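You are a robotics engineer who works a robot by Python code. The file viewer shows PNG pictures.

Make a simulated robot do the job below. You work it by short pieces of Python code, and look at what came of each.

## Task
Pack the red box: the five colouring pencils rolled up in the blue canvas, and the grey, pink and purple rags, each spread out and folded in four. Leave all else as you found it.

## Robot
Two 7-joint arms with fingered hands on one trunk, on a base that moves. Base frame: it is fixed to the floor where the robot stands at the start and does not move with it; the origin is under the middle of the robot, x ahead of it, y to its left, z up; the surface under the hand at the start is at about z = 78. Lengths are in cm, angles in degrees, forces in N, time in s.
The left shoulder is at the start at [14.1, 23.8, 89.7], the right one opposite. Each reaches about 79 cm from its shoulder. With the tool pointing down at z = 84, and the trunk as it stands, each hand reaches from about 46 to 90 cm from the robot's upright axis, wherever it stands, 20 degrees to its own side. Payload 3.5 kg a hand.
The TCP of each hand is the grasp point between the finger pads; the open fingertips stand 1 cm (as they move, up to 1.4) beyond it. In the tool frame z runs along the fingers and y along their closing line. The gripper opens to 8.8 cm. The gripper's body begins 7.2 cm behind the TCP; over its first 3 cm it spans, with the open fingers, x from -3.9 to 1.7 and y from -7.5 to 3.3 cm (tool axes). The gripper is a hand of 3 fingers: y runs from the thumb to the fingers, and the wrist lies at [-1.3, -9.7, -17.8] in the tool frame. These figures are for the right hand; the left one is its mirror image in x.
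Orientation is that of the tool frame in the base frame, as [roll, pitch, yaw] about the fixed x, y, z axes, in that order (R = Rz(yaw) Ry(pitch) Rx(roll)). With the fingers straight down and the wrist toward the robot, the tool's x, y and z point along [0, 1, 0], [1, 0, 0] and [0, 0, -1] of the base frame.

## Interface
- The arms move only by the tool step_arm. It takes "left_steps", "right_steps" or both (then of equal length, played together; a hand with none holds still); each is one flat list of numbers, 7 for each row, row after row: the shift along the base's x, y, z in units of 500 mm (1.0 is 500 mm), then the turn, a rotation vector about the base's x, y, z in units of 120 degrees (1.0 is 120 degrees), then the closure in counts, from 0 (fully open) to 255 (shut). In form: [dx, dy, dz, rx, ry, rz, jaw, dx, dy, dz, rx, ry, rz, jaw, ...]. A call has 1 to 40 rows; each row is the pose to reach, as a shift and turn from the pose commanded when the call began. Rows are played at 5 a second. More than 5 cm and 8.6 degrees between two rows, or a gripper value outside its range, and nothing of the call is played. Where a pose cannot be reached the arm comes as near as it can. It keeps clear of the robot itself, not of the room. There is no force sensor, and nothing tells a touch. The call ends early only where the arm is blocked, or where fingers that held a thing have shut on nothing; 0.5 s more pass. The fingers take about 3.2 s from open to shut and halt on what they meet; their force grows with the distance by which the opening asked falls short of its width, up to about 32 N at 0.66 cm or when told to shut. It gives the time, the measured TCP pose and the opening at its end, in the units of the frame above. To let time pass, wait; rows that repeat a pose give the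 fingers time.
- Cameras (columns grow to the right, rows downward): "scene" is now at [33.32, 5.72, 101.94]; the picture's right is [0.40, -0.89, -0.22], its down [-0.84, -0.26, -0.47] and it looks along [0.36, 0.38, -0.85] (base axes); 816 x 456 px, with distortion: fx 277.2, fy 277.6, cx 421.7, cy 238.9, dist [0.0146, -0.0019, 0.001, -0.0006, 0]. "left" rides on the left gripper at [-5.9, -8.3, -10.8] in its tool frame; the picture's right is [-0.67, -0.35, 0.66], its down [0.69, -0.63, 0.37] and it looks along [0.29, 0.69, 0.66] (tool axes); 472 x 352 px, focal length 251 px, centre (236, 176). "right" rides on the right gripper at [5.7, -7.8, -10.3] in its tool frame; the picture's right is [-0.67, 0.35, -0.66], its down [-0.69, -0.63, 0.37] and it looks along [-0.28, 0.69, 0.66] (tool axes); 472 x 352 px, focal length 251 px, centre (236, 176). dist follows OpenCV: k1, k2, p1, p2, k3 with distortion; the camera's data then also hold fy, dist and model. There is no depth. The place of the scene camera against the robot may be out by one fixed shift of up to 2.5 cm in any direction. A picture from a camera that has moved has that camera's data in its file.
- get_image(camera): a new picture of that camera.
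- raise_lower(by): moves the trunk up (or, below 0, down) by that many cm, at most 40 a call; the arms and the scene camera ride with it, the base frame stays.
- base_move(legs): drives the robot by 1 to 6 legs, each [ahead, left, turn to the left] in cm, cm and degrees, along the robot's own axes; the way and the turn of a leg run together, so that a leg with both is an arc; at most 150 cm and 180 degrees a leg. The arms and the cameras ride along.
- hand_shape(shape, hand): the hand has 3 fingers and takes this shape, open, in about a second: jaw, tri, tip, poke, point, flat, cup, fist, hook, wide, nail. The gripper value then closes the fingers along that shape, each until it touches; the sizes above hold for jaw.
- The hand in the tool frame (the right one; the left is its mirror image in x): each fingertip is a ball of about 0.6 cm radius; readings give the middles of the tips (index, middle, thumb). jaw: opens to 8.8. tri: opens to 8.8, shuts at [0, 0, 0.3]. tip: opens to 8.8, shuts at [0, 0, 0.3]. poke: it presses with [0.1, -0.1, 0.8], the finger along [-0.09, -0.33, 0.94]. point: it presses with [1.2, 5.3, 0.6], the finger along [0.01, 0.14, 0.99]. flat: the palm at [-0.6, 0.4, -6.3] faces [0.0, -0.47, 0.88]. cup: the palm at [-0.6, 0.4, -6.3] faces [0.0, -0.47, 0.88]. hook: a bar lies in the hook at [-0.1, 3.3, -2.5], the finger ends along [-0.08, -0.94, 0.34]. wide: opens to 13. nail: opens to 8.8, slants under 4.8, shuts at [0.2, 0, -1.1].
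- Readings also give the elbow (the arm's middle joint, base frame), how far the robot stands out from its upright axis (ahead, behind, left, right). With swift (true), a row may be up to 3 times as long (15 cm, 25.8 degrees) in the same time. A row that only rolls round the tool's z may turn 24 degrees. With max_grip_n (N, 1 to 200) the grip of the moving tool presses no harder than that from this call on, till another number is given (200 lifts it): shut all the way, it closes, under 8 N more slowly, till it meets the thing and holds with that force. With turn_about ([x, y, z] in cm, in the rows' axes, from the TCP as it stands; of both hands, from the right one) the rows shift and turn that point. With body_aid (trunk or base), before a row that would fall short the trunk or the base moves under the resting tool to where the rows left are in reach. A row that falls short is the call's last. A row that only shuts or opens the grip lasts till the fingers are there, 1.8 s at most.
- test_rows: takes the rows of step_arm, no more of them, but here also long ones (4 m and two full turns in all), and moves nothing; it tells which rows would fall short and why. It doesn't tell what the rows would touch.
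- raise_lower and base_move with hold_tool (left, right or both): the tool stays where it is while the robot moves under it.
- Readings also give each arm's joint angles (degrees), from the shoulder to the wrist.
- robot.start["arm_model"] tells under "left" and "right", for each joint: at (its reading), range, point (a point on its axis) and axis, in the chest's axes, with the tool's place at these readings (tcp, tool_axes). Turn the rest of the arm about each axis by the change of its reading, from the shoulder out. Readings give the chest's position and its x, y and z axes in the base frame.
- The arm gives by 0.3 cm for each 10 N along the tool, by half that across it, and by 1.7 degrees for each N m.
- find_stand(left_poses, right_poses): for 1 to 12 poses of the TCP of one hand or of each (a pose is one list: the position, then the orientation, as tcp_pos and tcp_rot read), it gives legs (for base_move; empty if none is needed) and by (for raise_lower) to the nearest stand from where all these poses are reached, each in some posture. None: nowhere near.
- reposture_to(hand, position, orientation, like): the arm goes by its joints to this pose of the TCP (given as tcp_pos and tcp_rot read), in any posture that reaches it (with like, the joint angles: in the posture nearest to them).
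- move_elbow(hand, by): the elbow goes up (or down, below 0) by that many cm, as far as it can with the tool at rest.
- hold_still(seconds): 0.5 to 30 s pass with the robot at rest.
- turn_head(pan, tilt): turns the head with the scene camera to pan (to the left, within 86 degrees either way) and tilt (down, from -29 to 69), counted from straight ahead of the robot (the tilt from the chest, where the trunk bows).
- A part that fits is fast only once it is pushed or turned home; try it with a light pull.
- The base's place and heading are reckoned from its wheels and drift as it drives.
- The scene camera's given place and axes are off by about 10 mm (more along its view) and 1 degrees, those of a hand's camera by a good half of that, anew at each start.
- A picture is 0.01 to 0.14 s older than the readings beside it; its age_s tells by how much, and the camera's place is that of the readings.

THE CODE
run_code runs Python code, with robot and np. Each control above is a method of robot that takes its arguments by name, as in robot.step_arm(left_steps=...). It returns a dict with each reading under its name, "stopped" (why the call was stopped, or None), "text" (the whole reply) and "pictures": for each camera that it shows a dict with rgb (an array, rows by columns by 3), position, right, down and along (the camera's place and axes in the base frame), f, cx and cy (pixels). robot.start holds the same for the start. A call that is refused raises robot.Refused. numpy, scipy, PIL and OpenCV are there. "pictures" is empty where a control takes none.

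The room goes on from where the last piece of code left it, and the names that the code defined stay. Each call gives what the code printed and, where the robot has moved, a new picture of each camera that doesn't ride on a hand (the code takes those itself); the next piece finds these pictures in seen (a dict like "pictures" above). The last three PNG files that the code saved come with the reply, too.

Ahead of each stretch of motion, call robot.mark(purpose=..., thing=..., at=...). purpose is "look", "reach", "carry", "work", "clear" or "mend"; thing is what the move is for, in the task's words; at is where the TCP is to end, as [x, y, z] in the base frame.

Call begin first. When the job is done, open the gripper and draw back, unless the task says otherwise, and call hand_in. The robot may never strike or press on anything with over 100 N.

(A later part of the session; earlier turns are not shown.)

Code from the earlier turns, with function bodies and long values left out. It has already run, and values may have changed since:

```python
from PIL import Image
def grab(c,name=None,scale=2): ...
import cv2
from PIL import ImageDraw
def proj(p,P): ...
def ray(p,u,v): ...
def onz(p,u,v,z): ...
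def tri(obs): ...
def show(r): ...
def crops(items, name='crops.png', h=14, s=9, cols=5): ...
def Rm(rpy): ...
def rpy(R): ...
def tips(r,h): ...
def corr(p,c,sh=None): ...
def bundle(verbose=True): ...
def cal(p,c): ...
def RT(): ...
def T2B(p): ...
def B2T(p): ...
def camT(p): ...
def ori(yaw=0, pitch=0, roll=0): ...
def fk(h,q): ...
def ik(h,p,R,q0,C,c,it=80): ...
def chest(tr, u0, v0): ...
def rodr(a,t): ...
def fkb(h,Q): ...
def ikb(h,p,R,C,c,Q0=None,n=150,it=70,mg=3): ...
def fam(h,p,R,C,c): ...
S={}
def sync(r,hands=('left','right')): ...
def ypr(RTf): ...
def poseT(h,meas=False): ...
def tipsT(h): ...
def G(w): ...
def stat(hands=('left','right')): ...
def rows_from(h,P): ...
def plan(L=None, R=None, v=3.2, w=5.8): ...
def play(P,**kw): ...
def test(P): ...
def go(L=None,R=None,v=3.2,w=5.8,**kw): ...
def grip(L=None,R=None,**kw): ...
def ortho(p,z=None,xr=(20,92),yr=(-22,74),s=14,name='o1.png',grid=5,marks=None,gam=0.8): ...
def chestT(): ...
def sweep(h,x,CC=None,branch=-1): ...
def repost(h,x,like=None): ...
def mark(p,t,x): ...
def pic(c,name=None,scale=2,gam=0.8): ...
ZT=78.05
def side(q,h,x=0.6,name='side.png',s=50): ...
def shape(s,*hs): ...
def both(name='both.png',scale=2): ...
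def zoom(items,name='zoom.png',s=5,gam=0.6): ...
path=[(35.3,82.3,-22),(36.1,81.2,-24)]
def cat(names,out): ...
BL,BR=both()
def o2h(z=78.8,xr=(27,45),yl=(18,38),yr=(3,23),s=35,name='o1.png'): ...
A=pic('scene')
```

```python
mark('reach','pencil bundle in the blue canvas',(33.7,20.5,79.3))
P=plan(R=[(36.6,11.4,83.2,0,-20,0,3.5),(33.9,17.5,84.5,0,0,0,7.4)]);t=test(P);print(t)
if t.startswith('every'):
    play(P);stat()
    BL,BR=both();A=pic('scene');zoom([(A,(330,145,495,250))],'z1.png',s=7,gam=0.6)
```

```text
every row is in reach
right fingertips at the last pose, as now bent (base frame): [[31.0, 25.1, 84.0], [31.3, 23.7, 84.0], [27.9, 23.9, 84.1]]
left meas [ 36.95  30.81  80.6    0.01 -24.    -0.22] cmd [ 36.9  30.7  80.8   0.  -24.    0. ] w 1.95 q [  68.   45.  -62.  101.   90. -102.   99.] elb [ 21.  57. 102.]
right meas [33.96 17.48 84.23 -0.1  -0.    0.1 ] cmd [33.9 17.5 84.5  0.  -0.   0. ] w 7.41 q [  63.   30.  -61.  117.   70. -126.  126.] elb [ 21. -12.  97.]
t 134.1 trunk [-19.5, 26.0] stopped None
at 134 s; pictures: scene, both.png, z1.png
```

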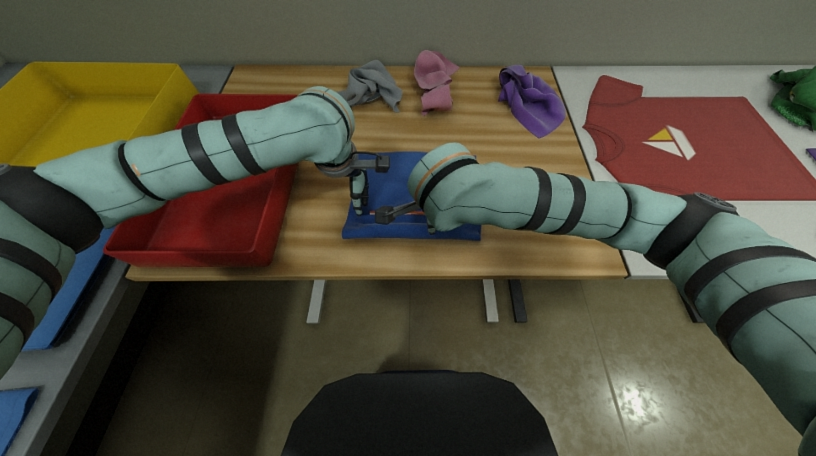

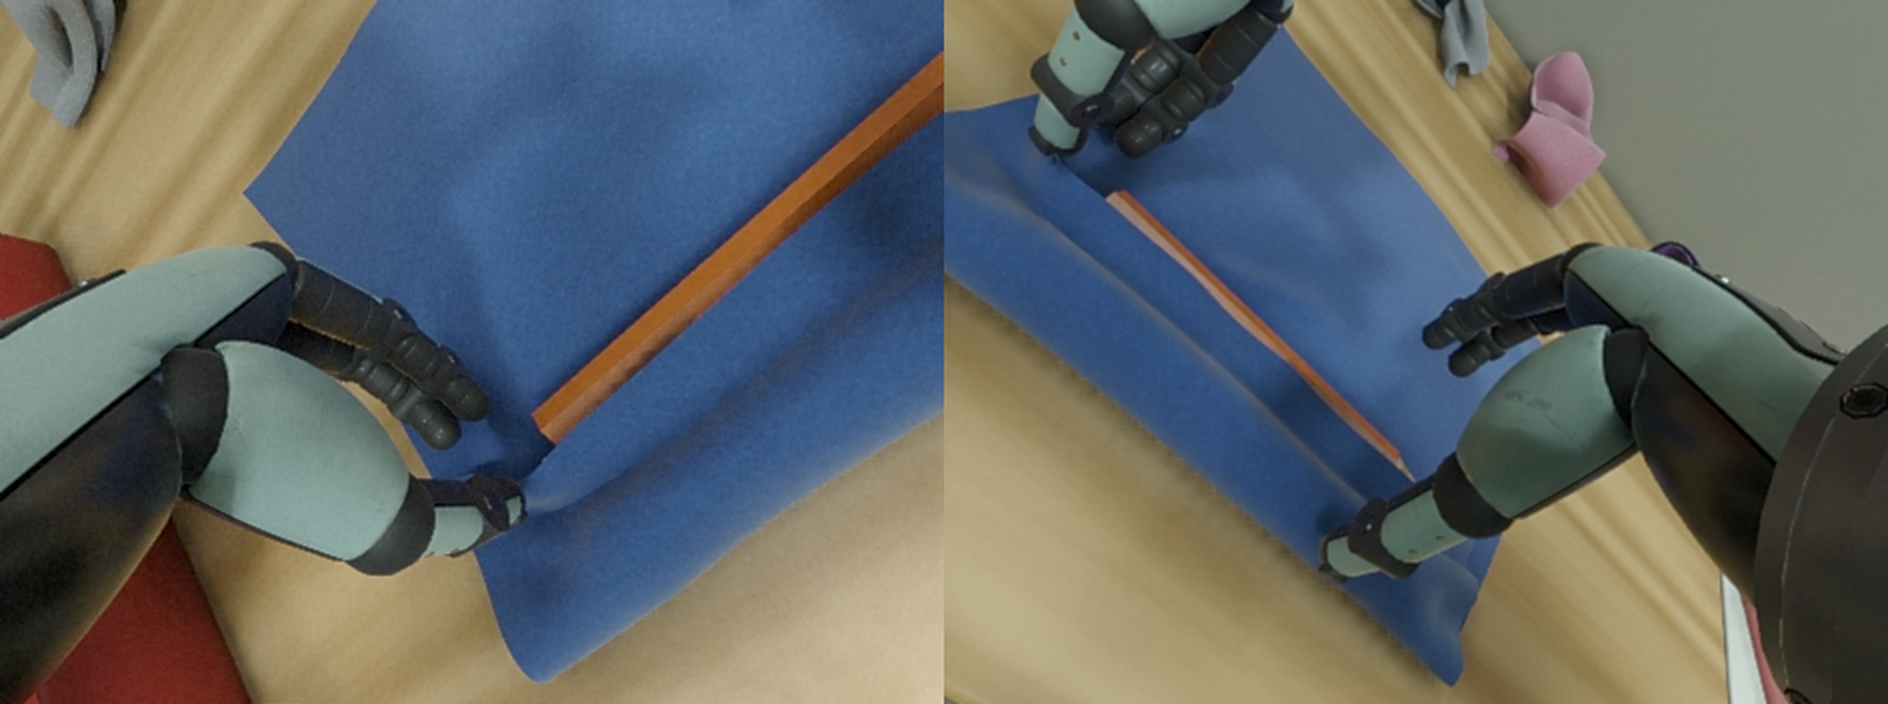

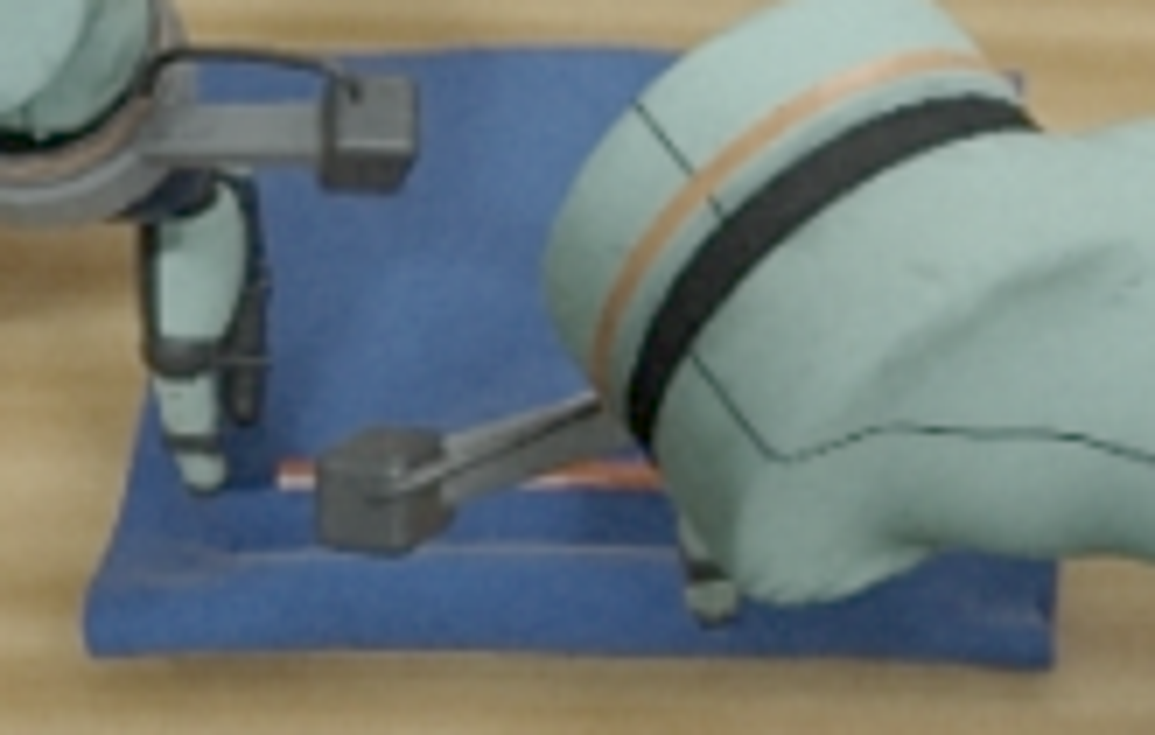

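```python
P=plan(L=[(37.6,31.5,83,-3,-20,0,None,1.5),(41.5,39.5,84,-85,12,0),(41.5,39.5,84,-85,12,0)],R=[(33.8,17.6,84.3,0,0,0),(33.5,20.8,82.6,0,0,0,7.2),(33.5,20.8,79.3,0,0,0,7.2,1.2)]);t=test(P);print(t)
if t.startswith('every'):
    play(P,max_grip_n=5);stat();print(tipsT('right'))
    BL,BR=both()
```

```text
every row is in reach
left fingertips at the last pose, as now bent (base frame): [[32.3, 45.7, 83.9], [33.6, 46.1, 83.9], [31.8, 48.9, 83.2]]
right fingertips at the last pose, as now bent (base frame): [[32.5, 28.8, 78.8], [32.8, 27.3, 78.8], [24.1, 26.5, 78.8]]
left meas [ 41.53  39.6   83.83 -85.    11.8   -0.  ] cmd [ 41.5  39.5  84.  -85.   12.    0. ] w 1.95 q [ 51.  55. -38.  83. 132. -79. -43.] elb [ 15.  64. 100.]
right meas [33.53 20.82 79.05 -0.   -0.    0.1 ] cmd [33.5 20.8 79.3  0.  -0.   0. ] w 7.25 q [  61.   24.  -67.  109.   59. -118.  124.] elb [21. -9. 94.]
t 139.1 trunk [-19.5, 26.0] stopped None
[[37.76 21.34 78.65]
 [37.74 19.94 78.71]
 [29.23 20.78 78.74]]
at 139 s; pictures: scene, both.png
```

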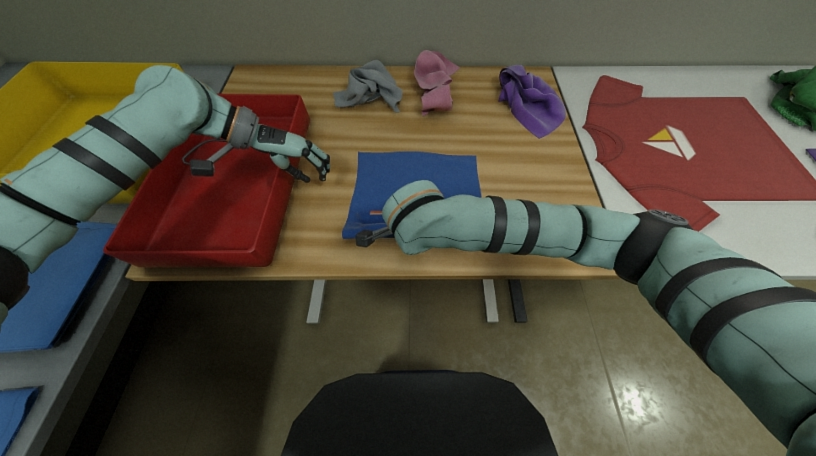

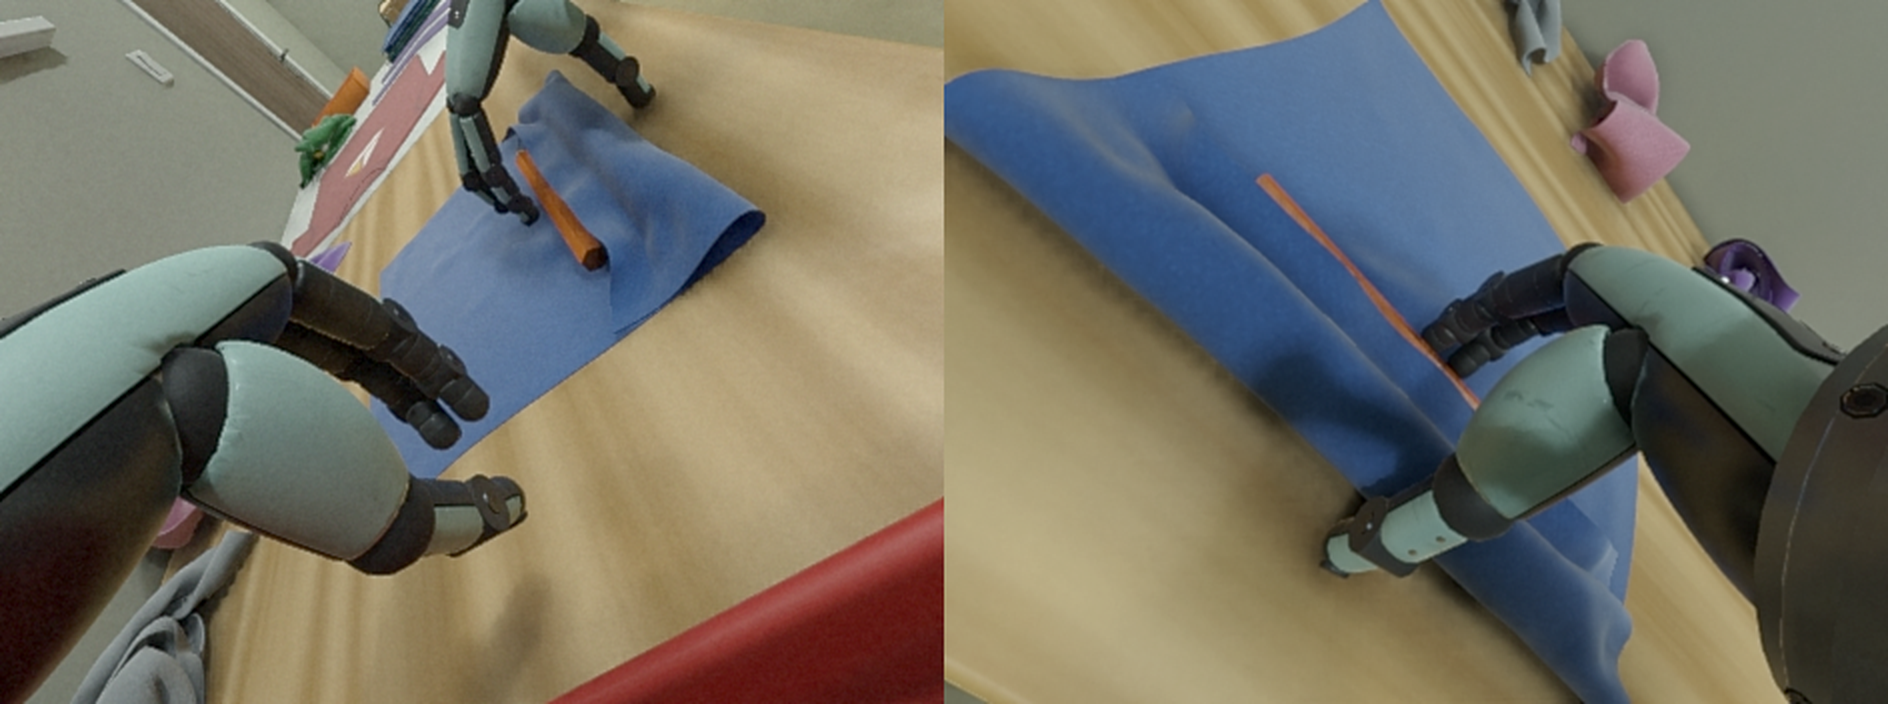

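```python
def resync(*hs):
    for h in hs: sync(S,[h])
resync('left','right')
def byTips(f,t,v,yaw=0,roll=0,sp=None):
    # f,t: (u,z) of the finger tips' and thumb tip's centres -> waypoint
    f=np.array(f,float);t=np.array(t,float);d=f-t;L=np.linalg.norm(d);pt=np.degrees(np.arctan2(d[1],d[0]));m=(f+t)/2
    zax=np.array([np.sin(np.radians(pt)),-np.cos(np.radians(pt))]);m=m-0.25*zax
    return (m[0],v,m[1],yaw,pt,roll,L-1.2)+((sp,) if sp else ())
mark('work','pencil bundle in the blue canvas',(35.6,20.8,80.4))
W=[byTips((37.65,78.85),(30.6,79.0),20.8),byTips((37.6,78.85),(31.9,79.7),20.8),byTips((37.6,78.85),(33.0,80.7),20.8)]
print(np.round(W,2))
go(R=W,v=0.6,w=3.5);stat(['right']);print(tipsT('right'))
BL,BR=both();zoom([(BL,(200,0,400,190))],'z1.png',s=5)
```

```text
[[ 34.13  20.8   79.17   0.    -1.22   0.     5.85]
 [ 34.79  20.8   79.52   0.    -8.48   0.     4.56]
 [ 35.39  20.8   80.01   0.   -21.91   0.     3.76]]
right meas [ 35.44  20.87  80.01   0.02 -21.8   -0.22] cmd [ 35.39  20.8   80.01   0.   -21.91   0.  ] w 3.74 q [  67.   22.  -58.   92.   84. -117.  112.] elb [23. -7. 97.]
t 141.4 trunk [-19.5, 26.0] stopped None
[[37.62 21.4  78.79]
 [37.58 19.92 78.83]
 [33.07 20.86 80.76]]
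at 142 s; pictures: scene, both.png, z1.png
```

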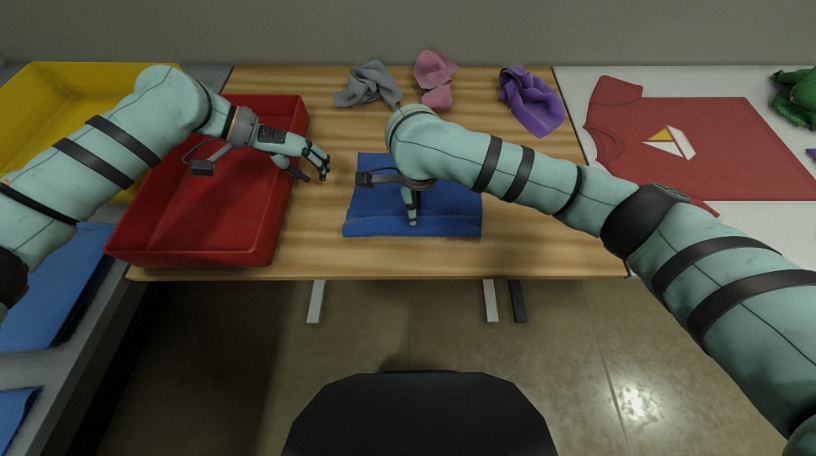

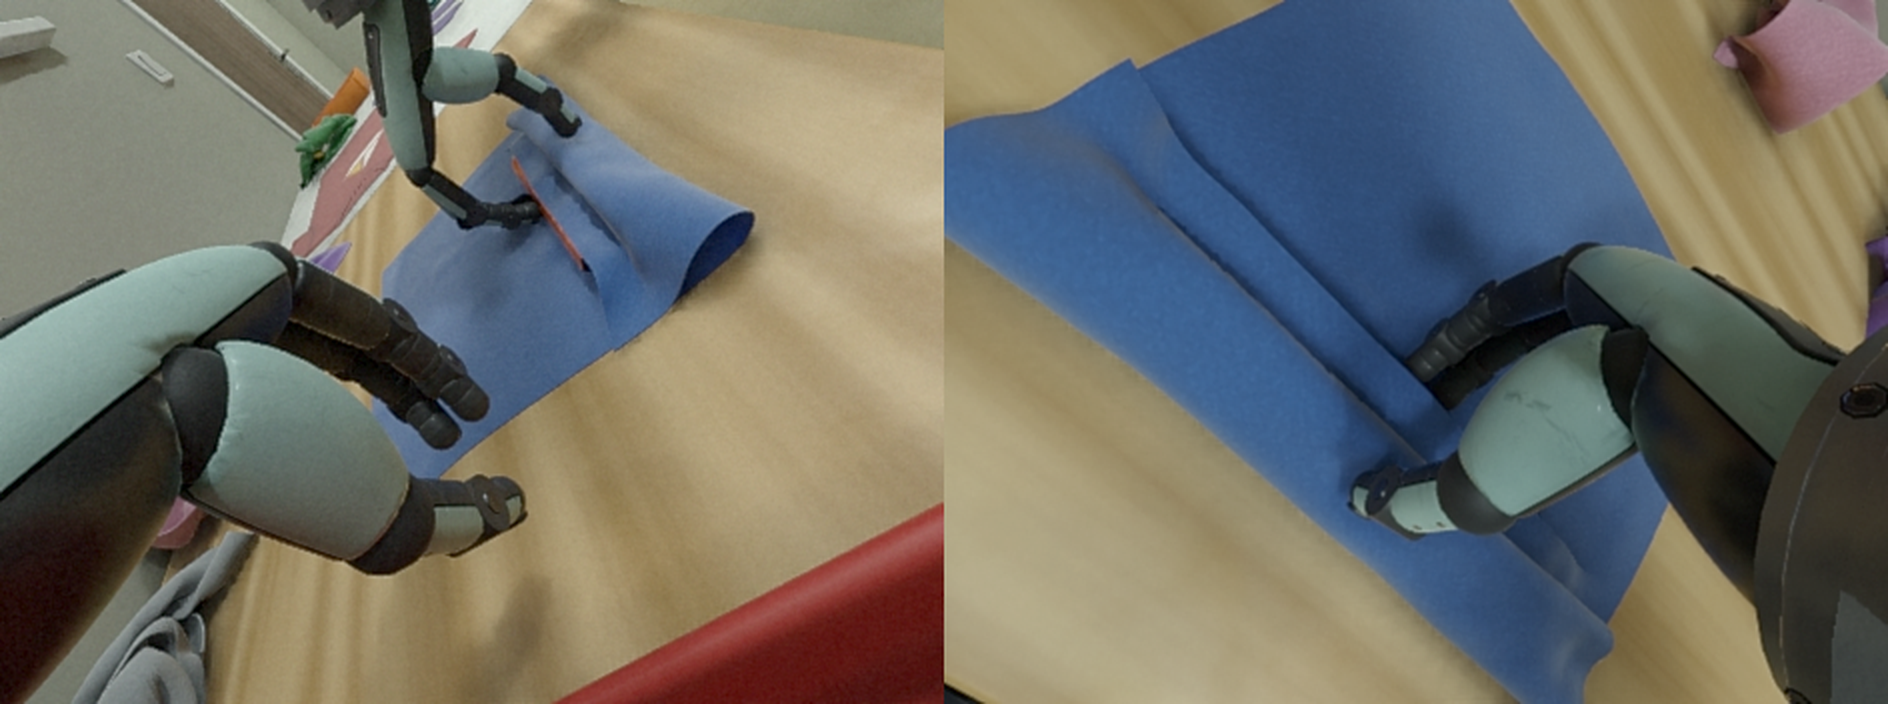

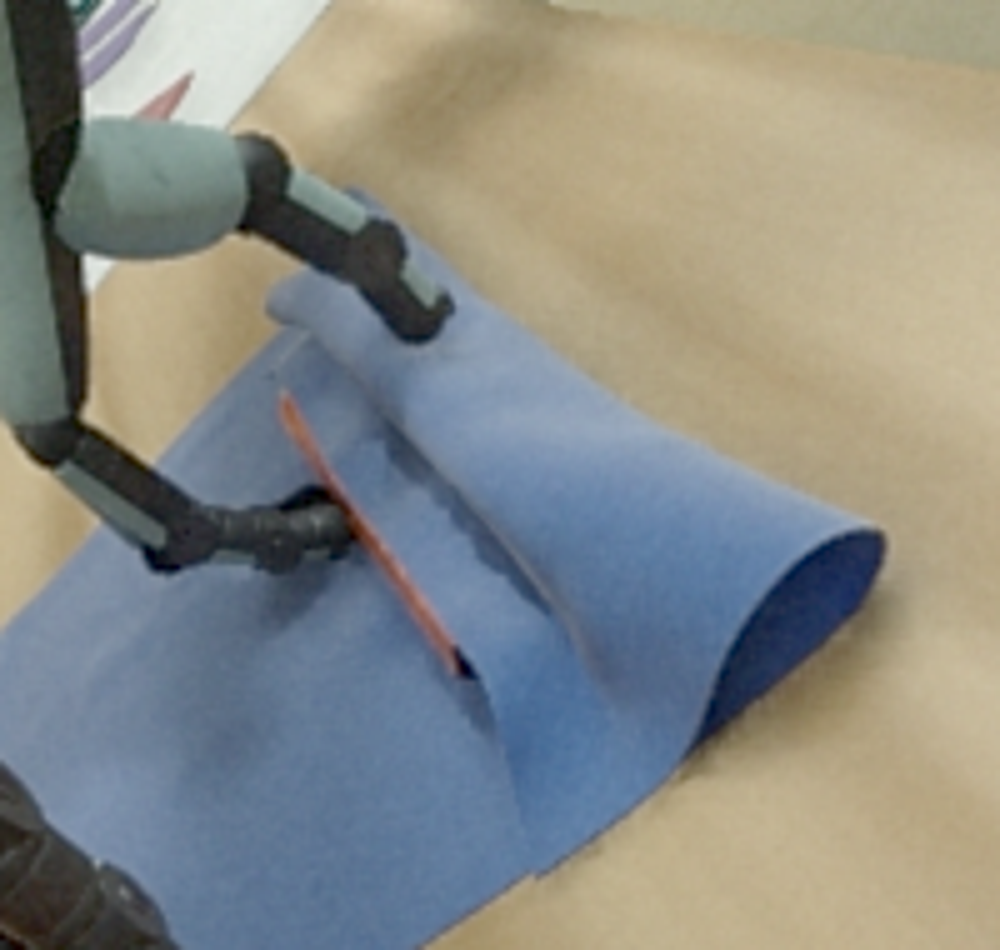

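```python
W=[byTips((37.9,80.0),(32.2,81.7),20.8),byTips((37.2,81.1),(30.4,81.3),20.8),byTips((35.8,80.9),(29.7,79.6),20.8),byTips((35.7,80.05),(29.9,78.95),20.8,sp=0.5)]
print(np.round(W,2))
go(R=W,v=1.0,w=5.5);stat(['right']);print(tipsT('right'))
BL,BR=both();zoom([(BL,(200,0,400,190))],'z1.png',s=5)
```

```text
Traceback (most recent call last):
  File "code54", line 3, in <module>
    print(np.round(W,2))
          ~~~~~~~~^^^^^
ValueError: setting an array element with a sequence. The requested array has an inhomogeneous shape after 1 dimensions. The detected shape was (4,) + inhomogeneous part.
at 142 s; pictures: none, as the robot has not moved
```

```python
go(R=W,v=1.0,w=5.5);stat(['right']);print(tipsT('right'))
BL,BR=both();zoom([(BL,(200,0,400,190))],'z1.png',s=5)
```

```text
right meas [32.71 20.78 79.74 -0.04 10.8  -0.31] cmd [32.75 20.8  79.75  0.   10.74 -0.  ] w 4.64 q [  61.   24.  -73.  114.   49. -123.  133.] elb [21. -9. 94.]
t 144.0 trunk [-19.5, 26.0] stopped None
[[35.62 21.23 80.09]
 [35.77 19.89 79.87]
 [29.85 20.83 78.95]]
at 144 s; pictures: scene, both.png, z1.png
```

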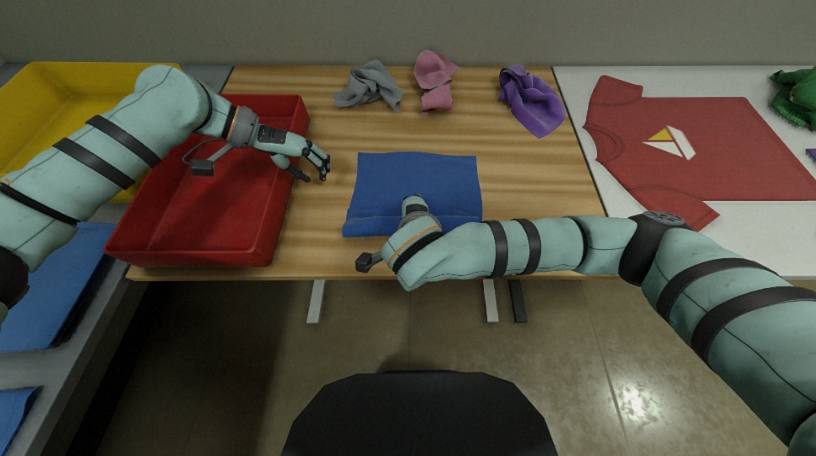

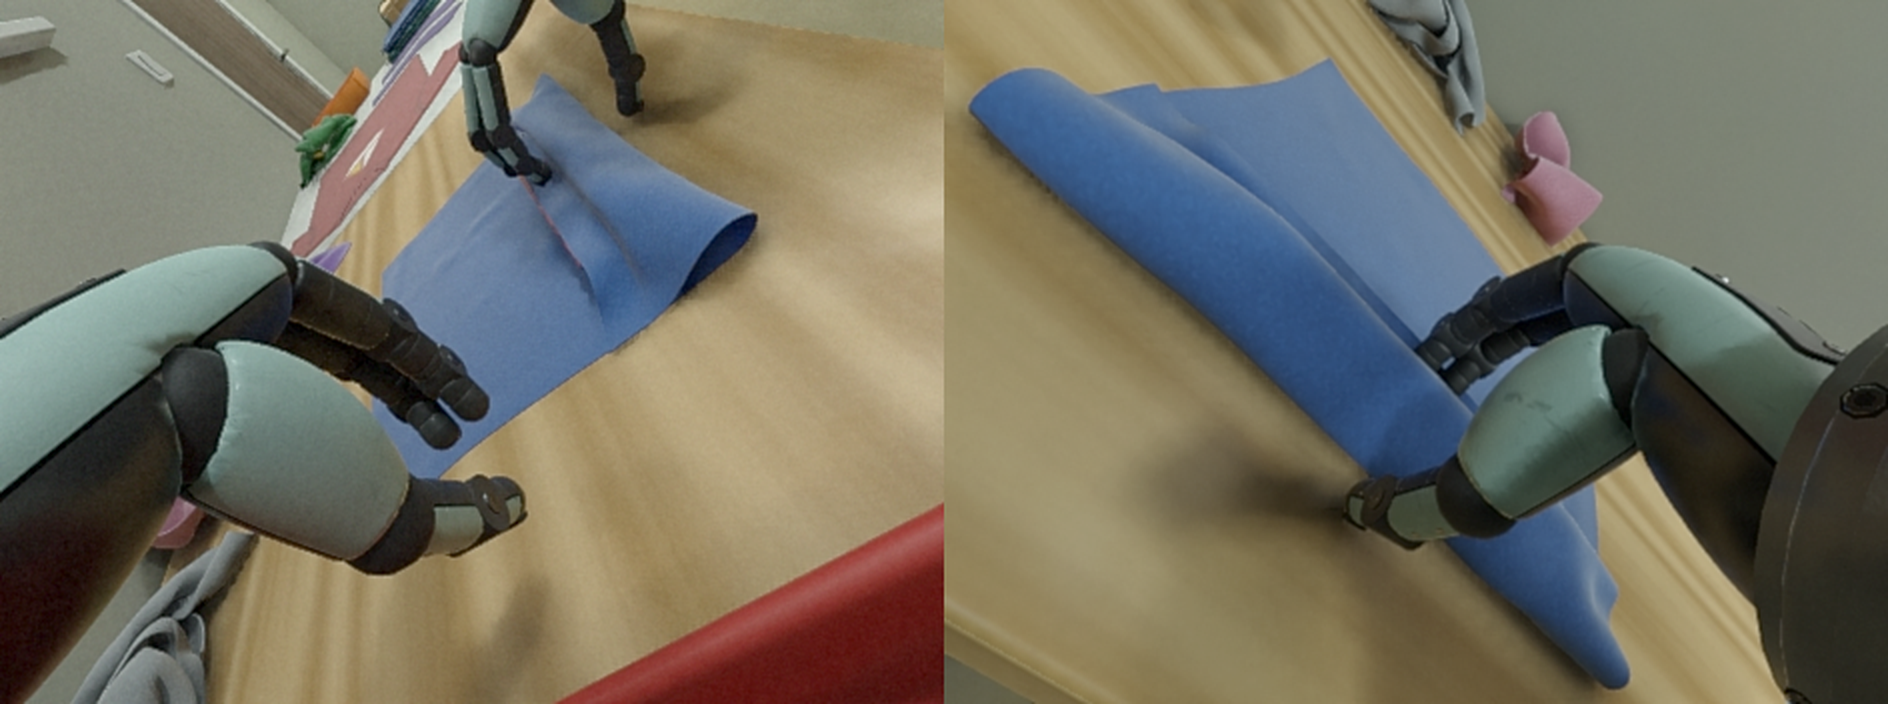

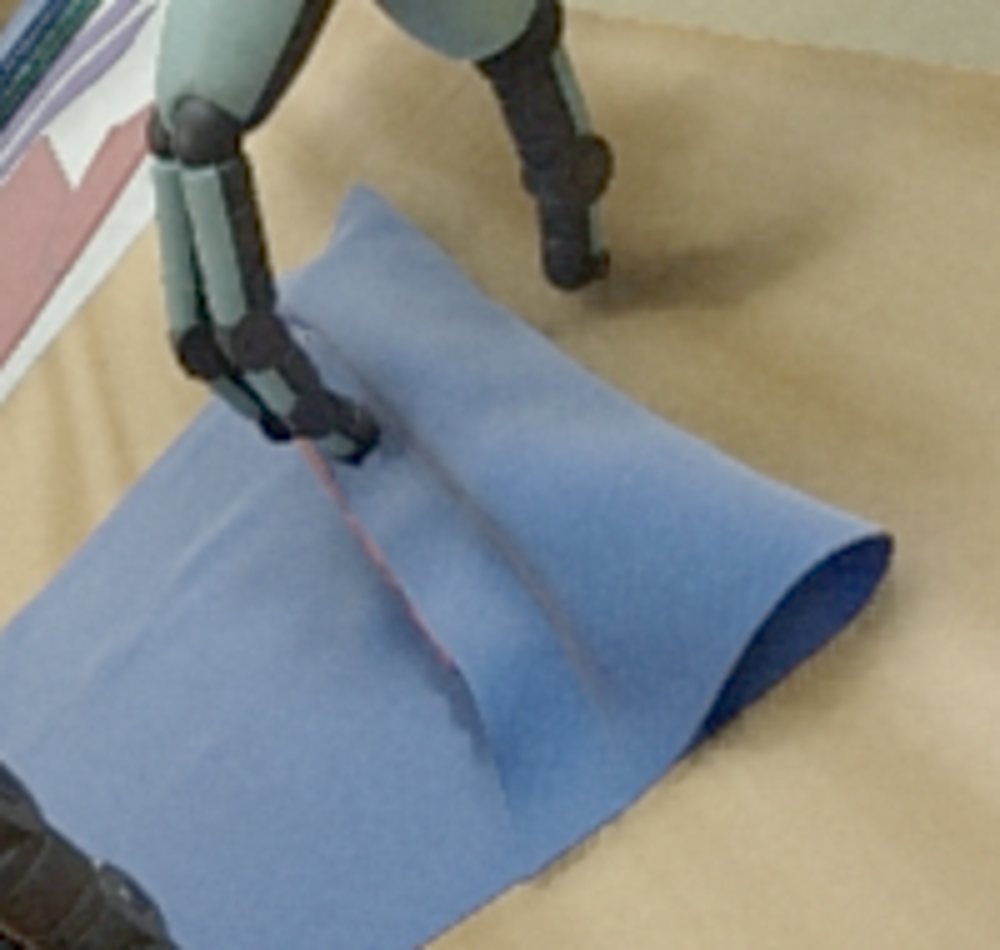

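```python
W=[byTips((35.9,79.9),(30.1,78.9),20.8),byTips((37.0,79.85),(30.8,78.9),20.8),byTips((37.9,79.45),(31.4,78.95),20.8),byTips((38.1,79.0),(31.8,79.0),20.8)]
go(R=W,v=0.5,w=3);stat(['right']);print(tipsT('right'))
BL,BR=both();zoom([(BL,(200,0,400,190))],'z1.png',s=5)
```

```text
right meas [34.96 20.79 79.29 -0.1   0.1  -0.4 ] cmd [34.95 20.8  79.25  0.   -0.    0.  ] w 5.15 q [  65.   25.  -68.  106.   60. -115.  124.] elb [22. -9. 96.]
t 145.5 trunk [-19.5, 26.0] stopped None
[[38.19 21.36 78.96]
 [38.15 19.94 78.98]
 [31.65 20.82 79.11]]
at 146 s; pictures: scene, both.png, z1.png
```

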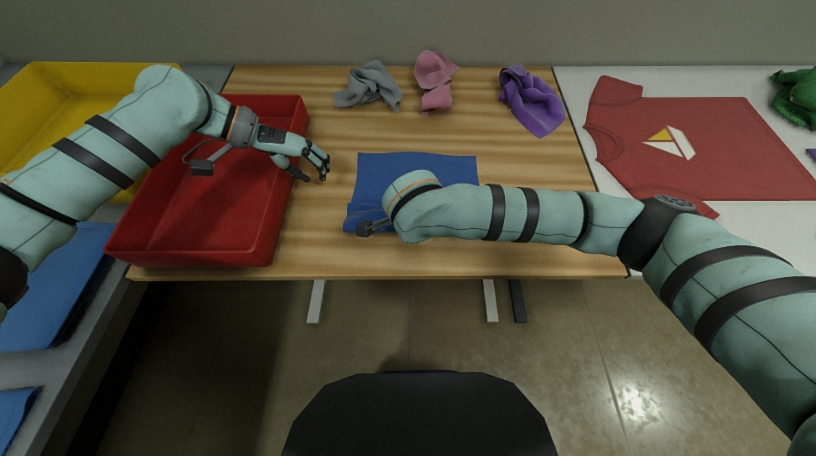

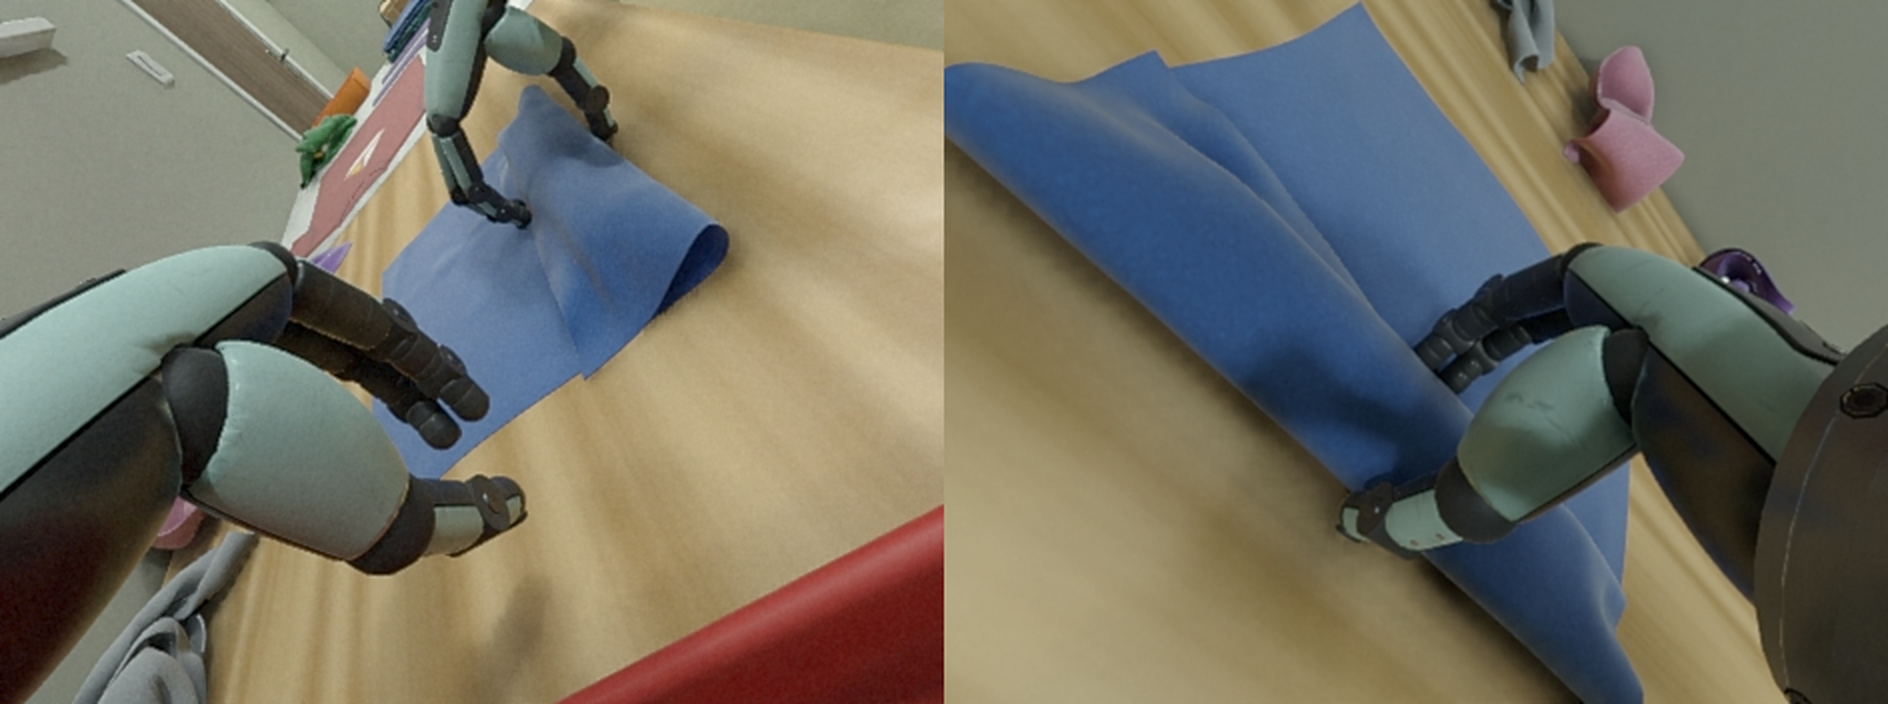

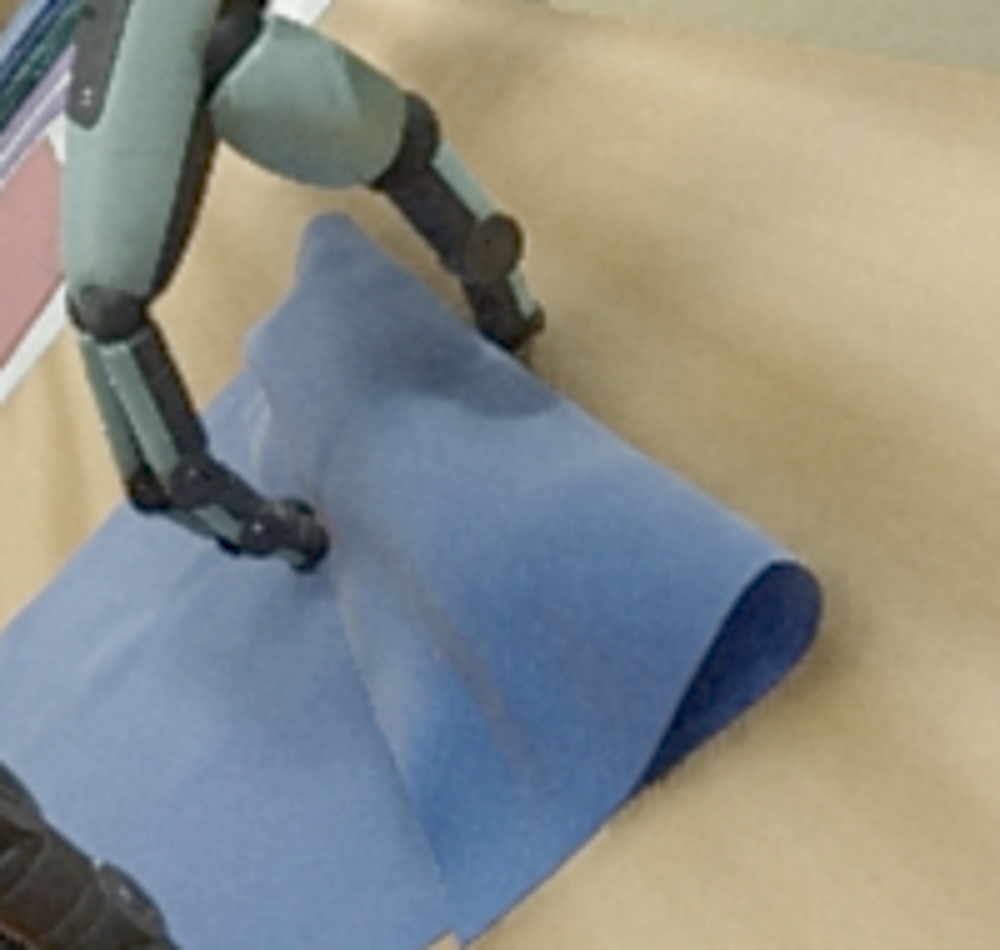

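```python
def onv(q,u,v,vv):
    d=ray(q,u,v);return q['position']+d*(vv-q['position'][1])/d[1]
def toTool(h,P,st=None):
    st=st or S;return (P-B2T(st[h+'_tcp_pos']))@(RT().T@Rm(st[h+'_tcp_rot']))
for n,(a,b,vv) in dict(tip=(261,109,21.35),dip=(254.4,107,21.5),pip=(239,96,21.6),mcp=(221,62.4,21.8),ttip=(301,65,20.8),tip_=(299,49,20.8),tmcp=(283,25,20.8)).items():
    print(n,toTool('right',onv(BL,a,b,vv)))
print(S['right_fingertips'])
W=[byTips((38.3,79.4),(32.2,79.1),20.8),byTips((38.0,79.4),(33.7,79.45),20.8)]
go(R=W,v=0.5,w=3,max_grip_n=5);stat(['right']);print(tipsT('right'))
BL,BR=both();zoom([(BL,(200,0,400,190))],'z1.png',s=5)
```

```text
tip [0.56 3.12 0.12]
dip [ 0.71  3.46 -0.75]
pip [ 0.79  3.71 -3.11]
mcp [ 0.96  2.41 -7.06]
ttip [ 0.   -3.33  0.08]
tip_ [-0.01 -4.17 -1.42]
tmcp [-0.03 -4.38 -4.49]
[[0.57, 3.23, 0.33], [-0.85, 3.2, 0.32], [0.02, -3.31, 0.17]]
right meas [35.91 20.82 79.72 -0.1  -0.6  -0.3 ] cmd [35.85 20.8  79.67  0.   -0.67  0.  ] w 3.12 q [  66.   25.  -68.  105.   61. -113.  122.] elb [22. -9. 97.]
t 146.8 trunk [-19.5, 26.0] stopped None
[[38.02 21.33 79.41]
 [38.12 19.81 79.42]
 [34.02 20.84 79.56]]
at 147 s; pictures: scene, both.png, z1.png
```

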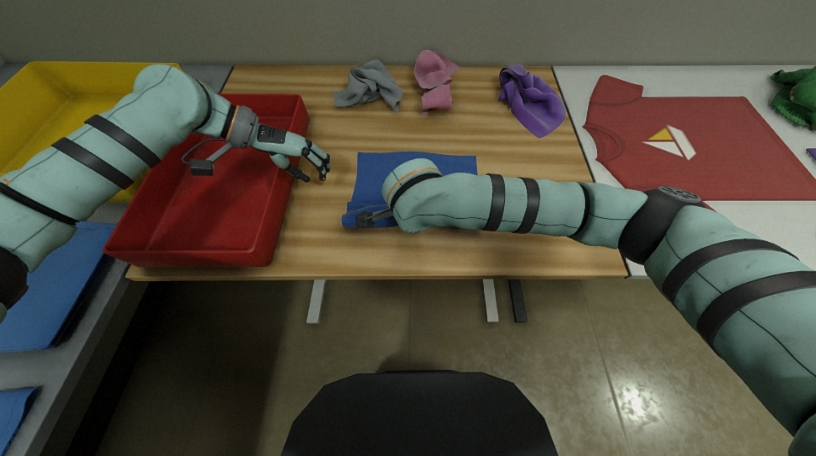

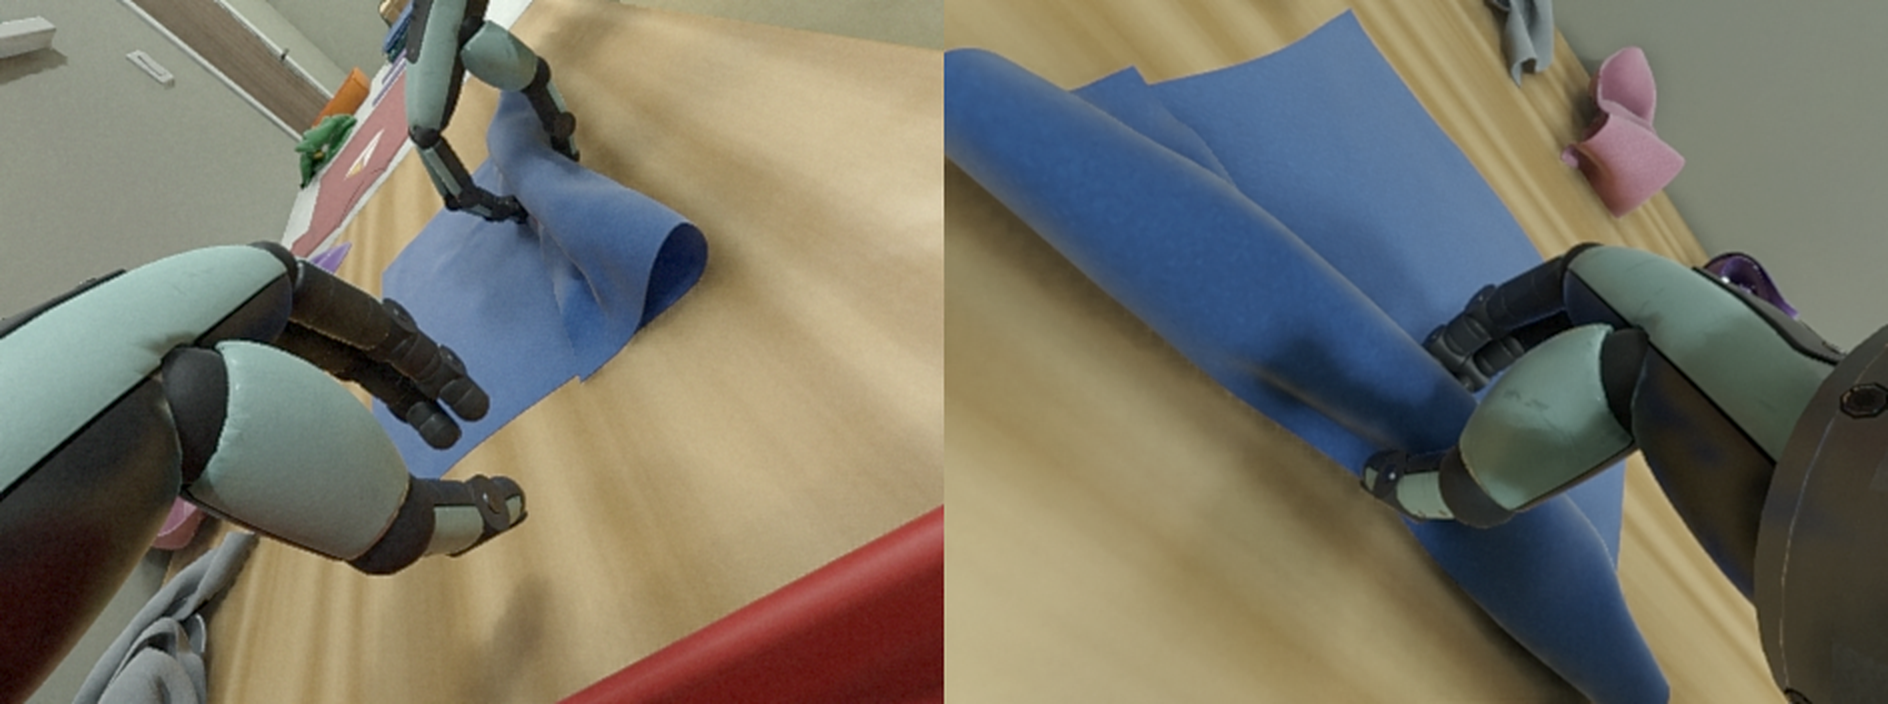

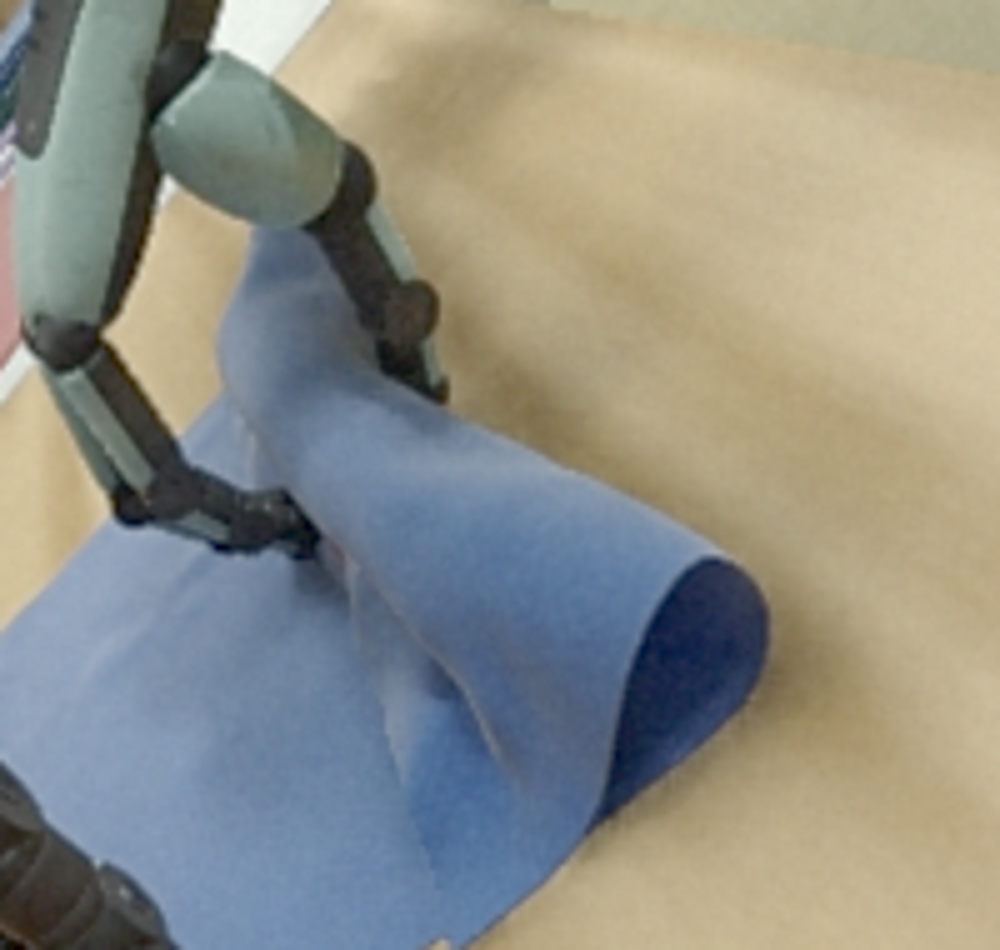

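```python
zoom([(BL,(230,70,320,200))],'z1.png',s=9,gam=0.55)
def section(q,vv,ur=(28,46),zr=(76,86),s=60,name='sec.png',marks=None):
    U=np.arange(ur[1],ur[0],-1/s);Z=np.arange(zr[1],zr[0],-1/s)
    P=np.stack(np.broadcast_arrays(U[None,:],vv,Z[:,None]),-1)
    uv=proj(q,P).astype(np.float32)-.5
    im=cv2.remap((255*(q['rgb']/255.)**0.65).astype(np.uint8),uv[...,0],uv[...,1],cv2.INTER_CUBIC)
    I=Image.fromarray(im);D=ImageDraw.Draw(I,'RGBA')
    for u in range(int(ur[0]),int(ur[1])+1): c=(ur[1]-u)*s;D.line([(c,0),(c,I.height)],fill=(255,255,255,45));D.text((c+2,2),str(u),fill=(255,255,0,255))
    for z in range(int(zr[0]),int(zr[1])+1): c=(zr[1]-z)*s;D.line([(0,c),(I.width,c)],fill=(255,255,255,45));D.text((2,c+2),str(z),fill=(255,255,0,255))
    for m in (marks or []): c=(ur[1]-m[0])*s;r_=(zr[1]-m[2])*s;D.ellipse([c-.6*s,r_-.6*s,c+.6*s,r_+.6*s],outline=(0,255,255,255))
    I.save(name)
section(BL,34.2,name='s1.png');section(BL,21.3,name='s2.png',marks=list(tipsT('right')))
```

```text
at 147 s; pictures: z1.png, s1.png, s2.png
```

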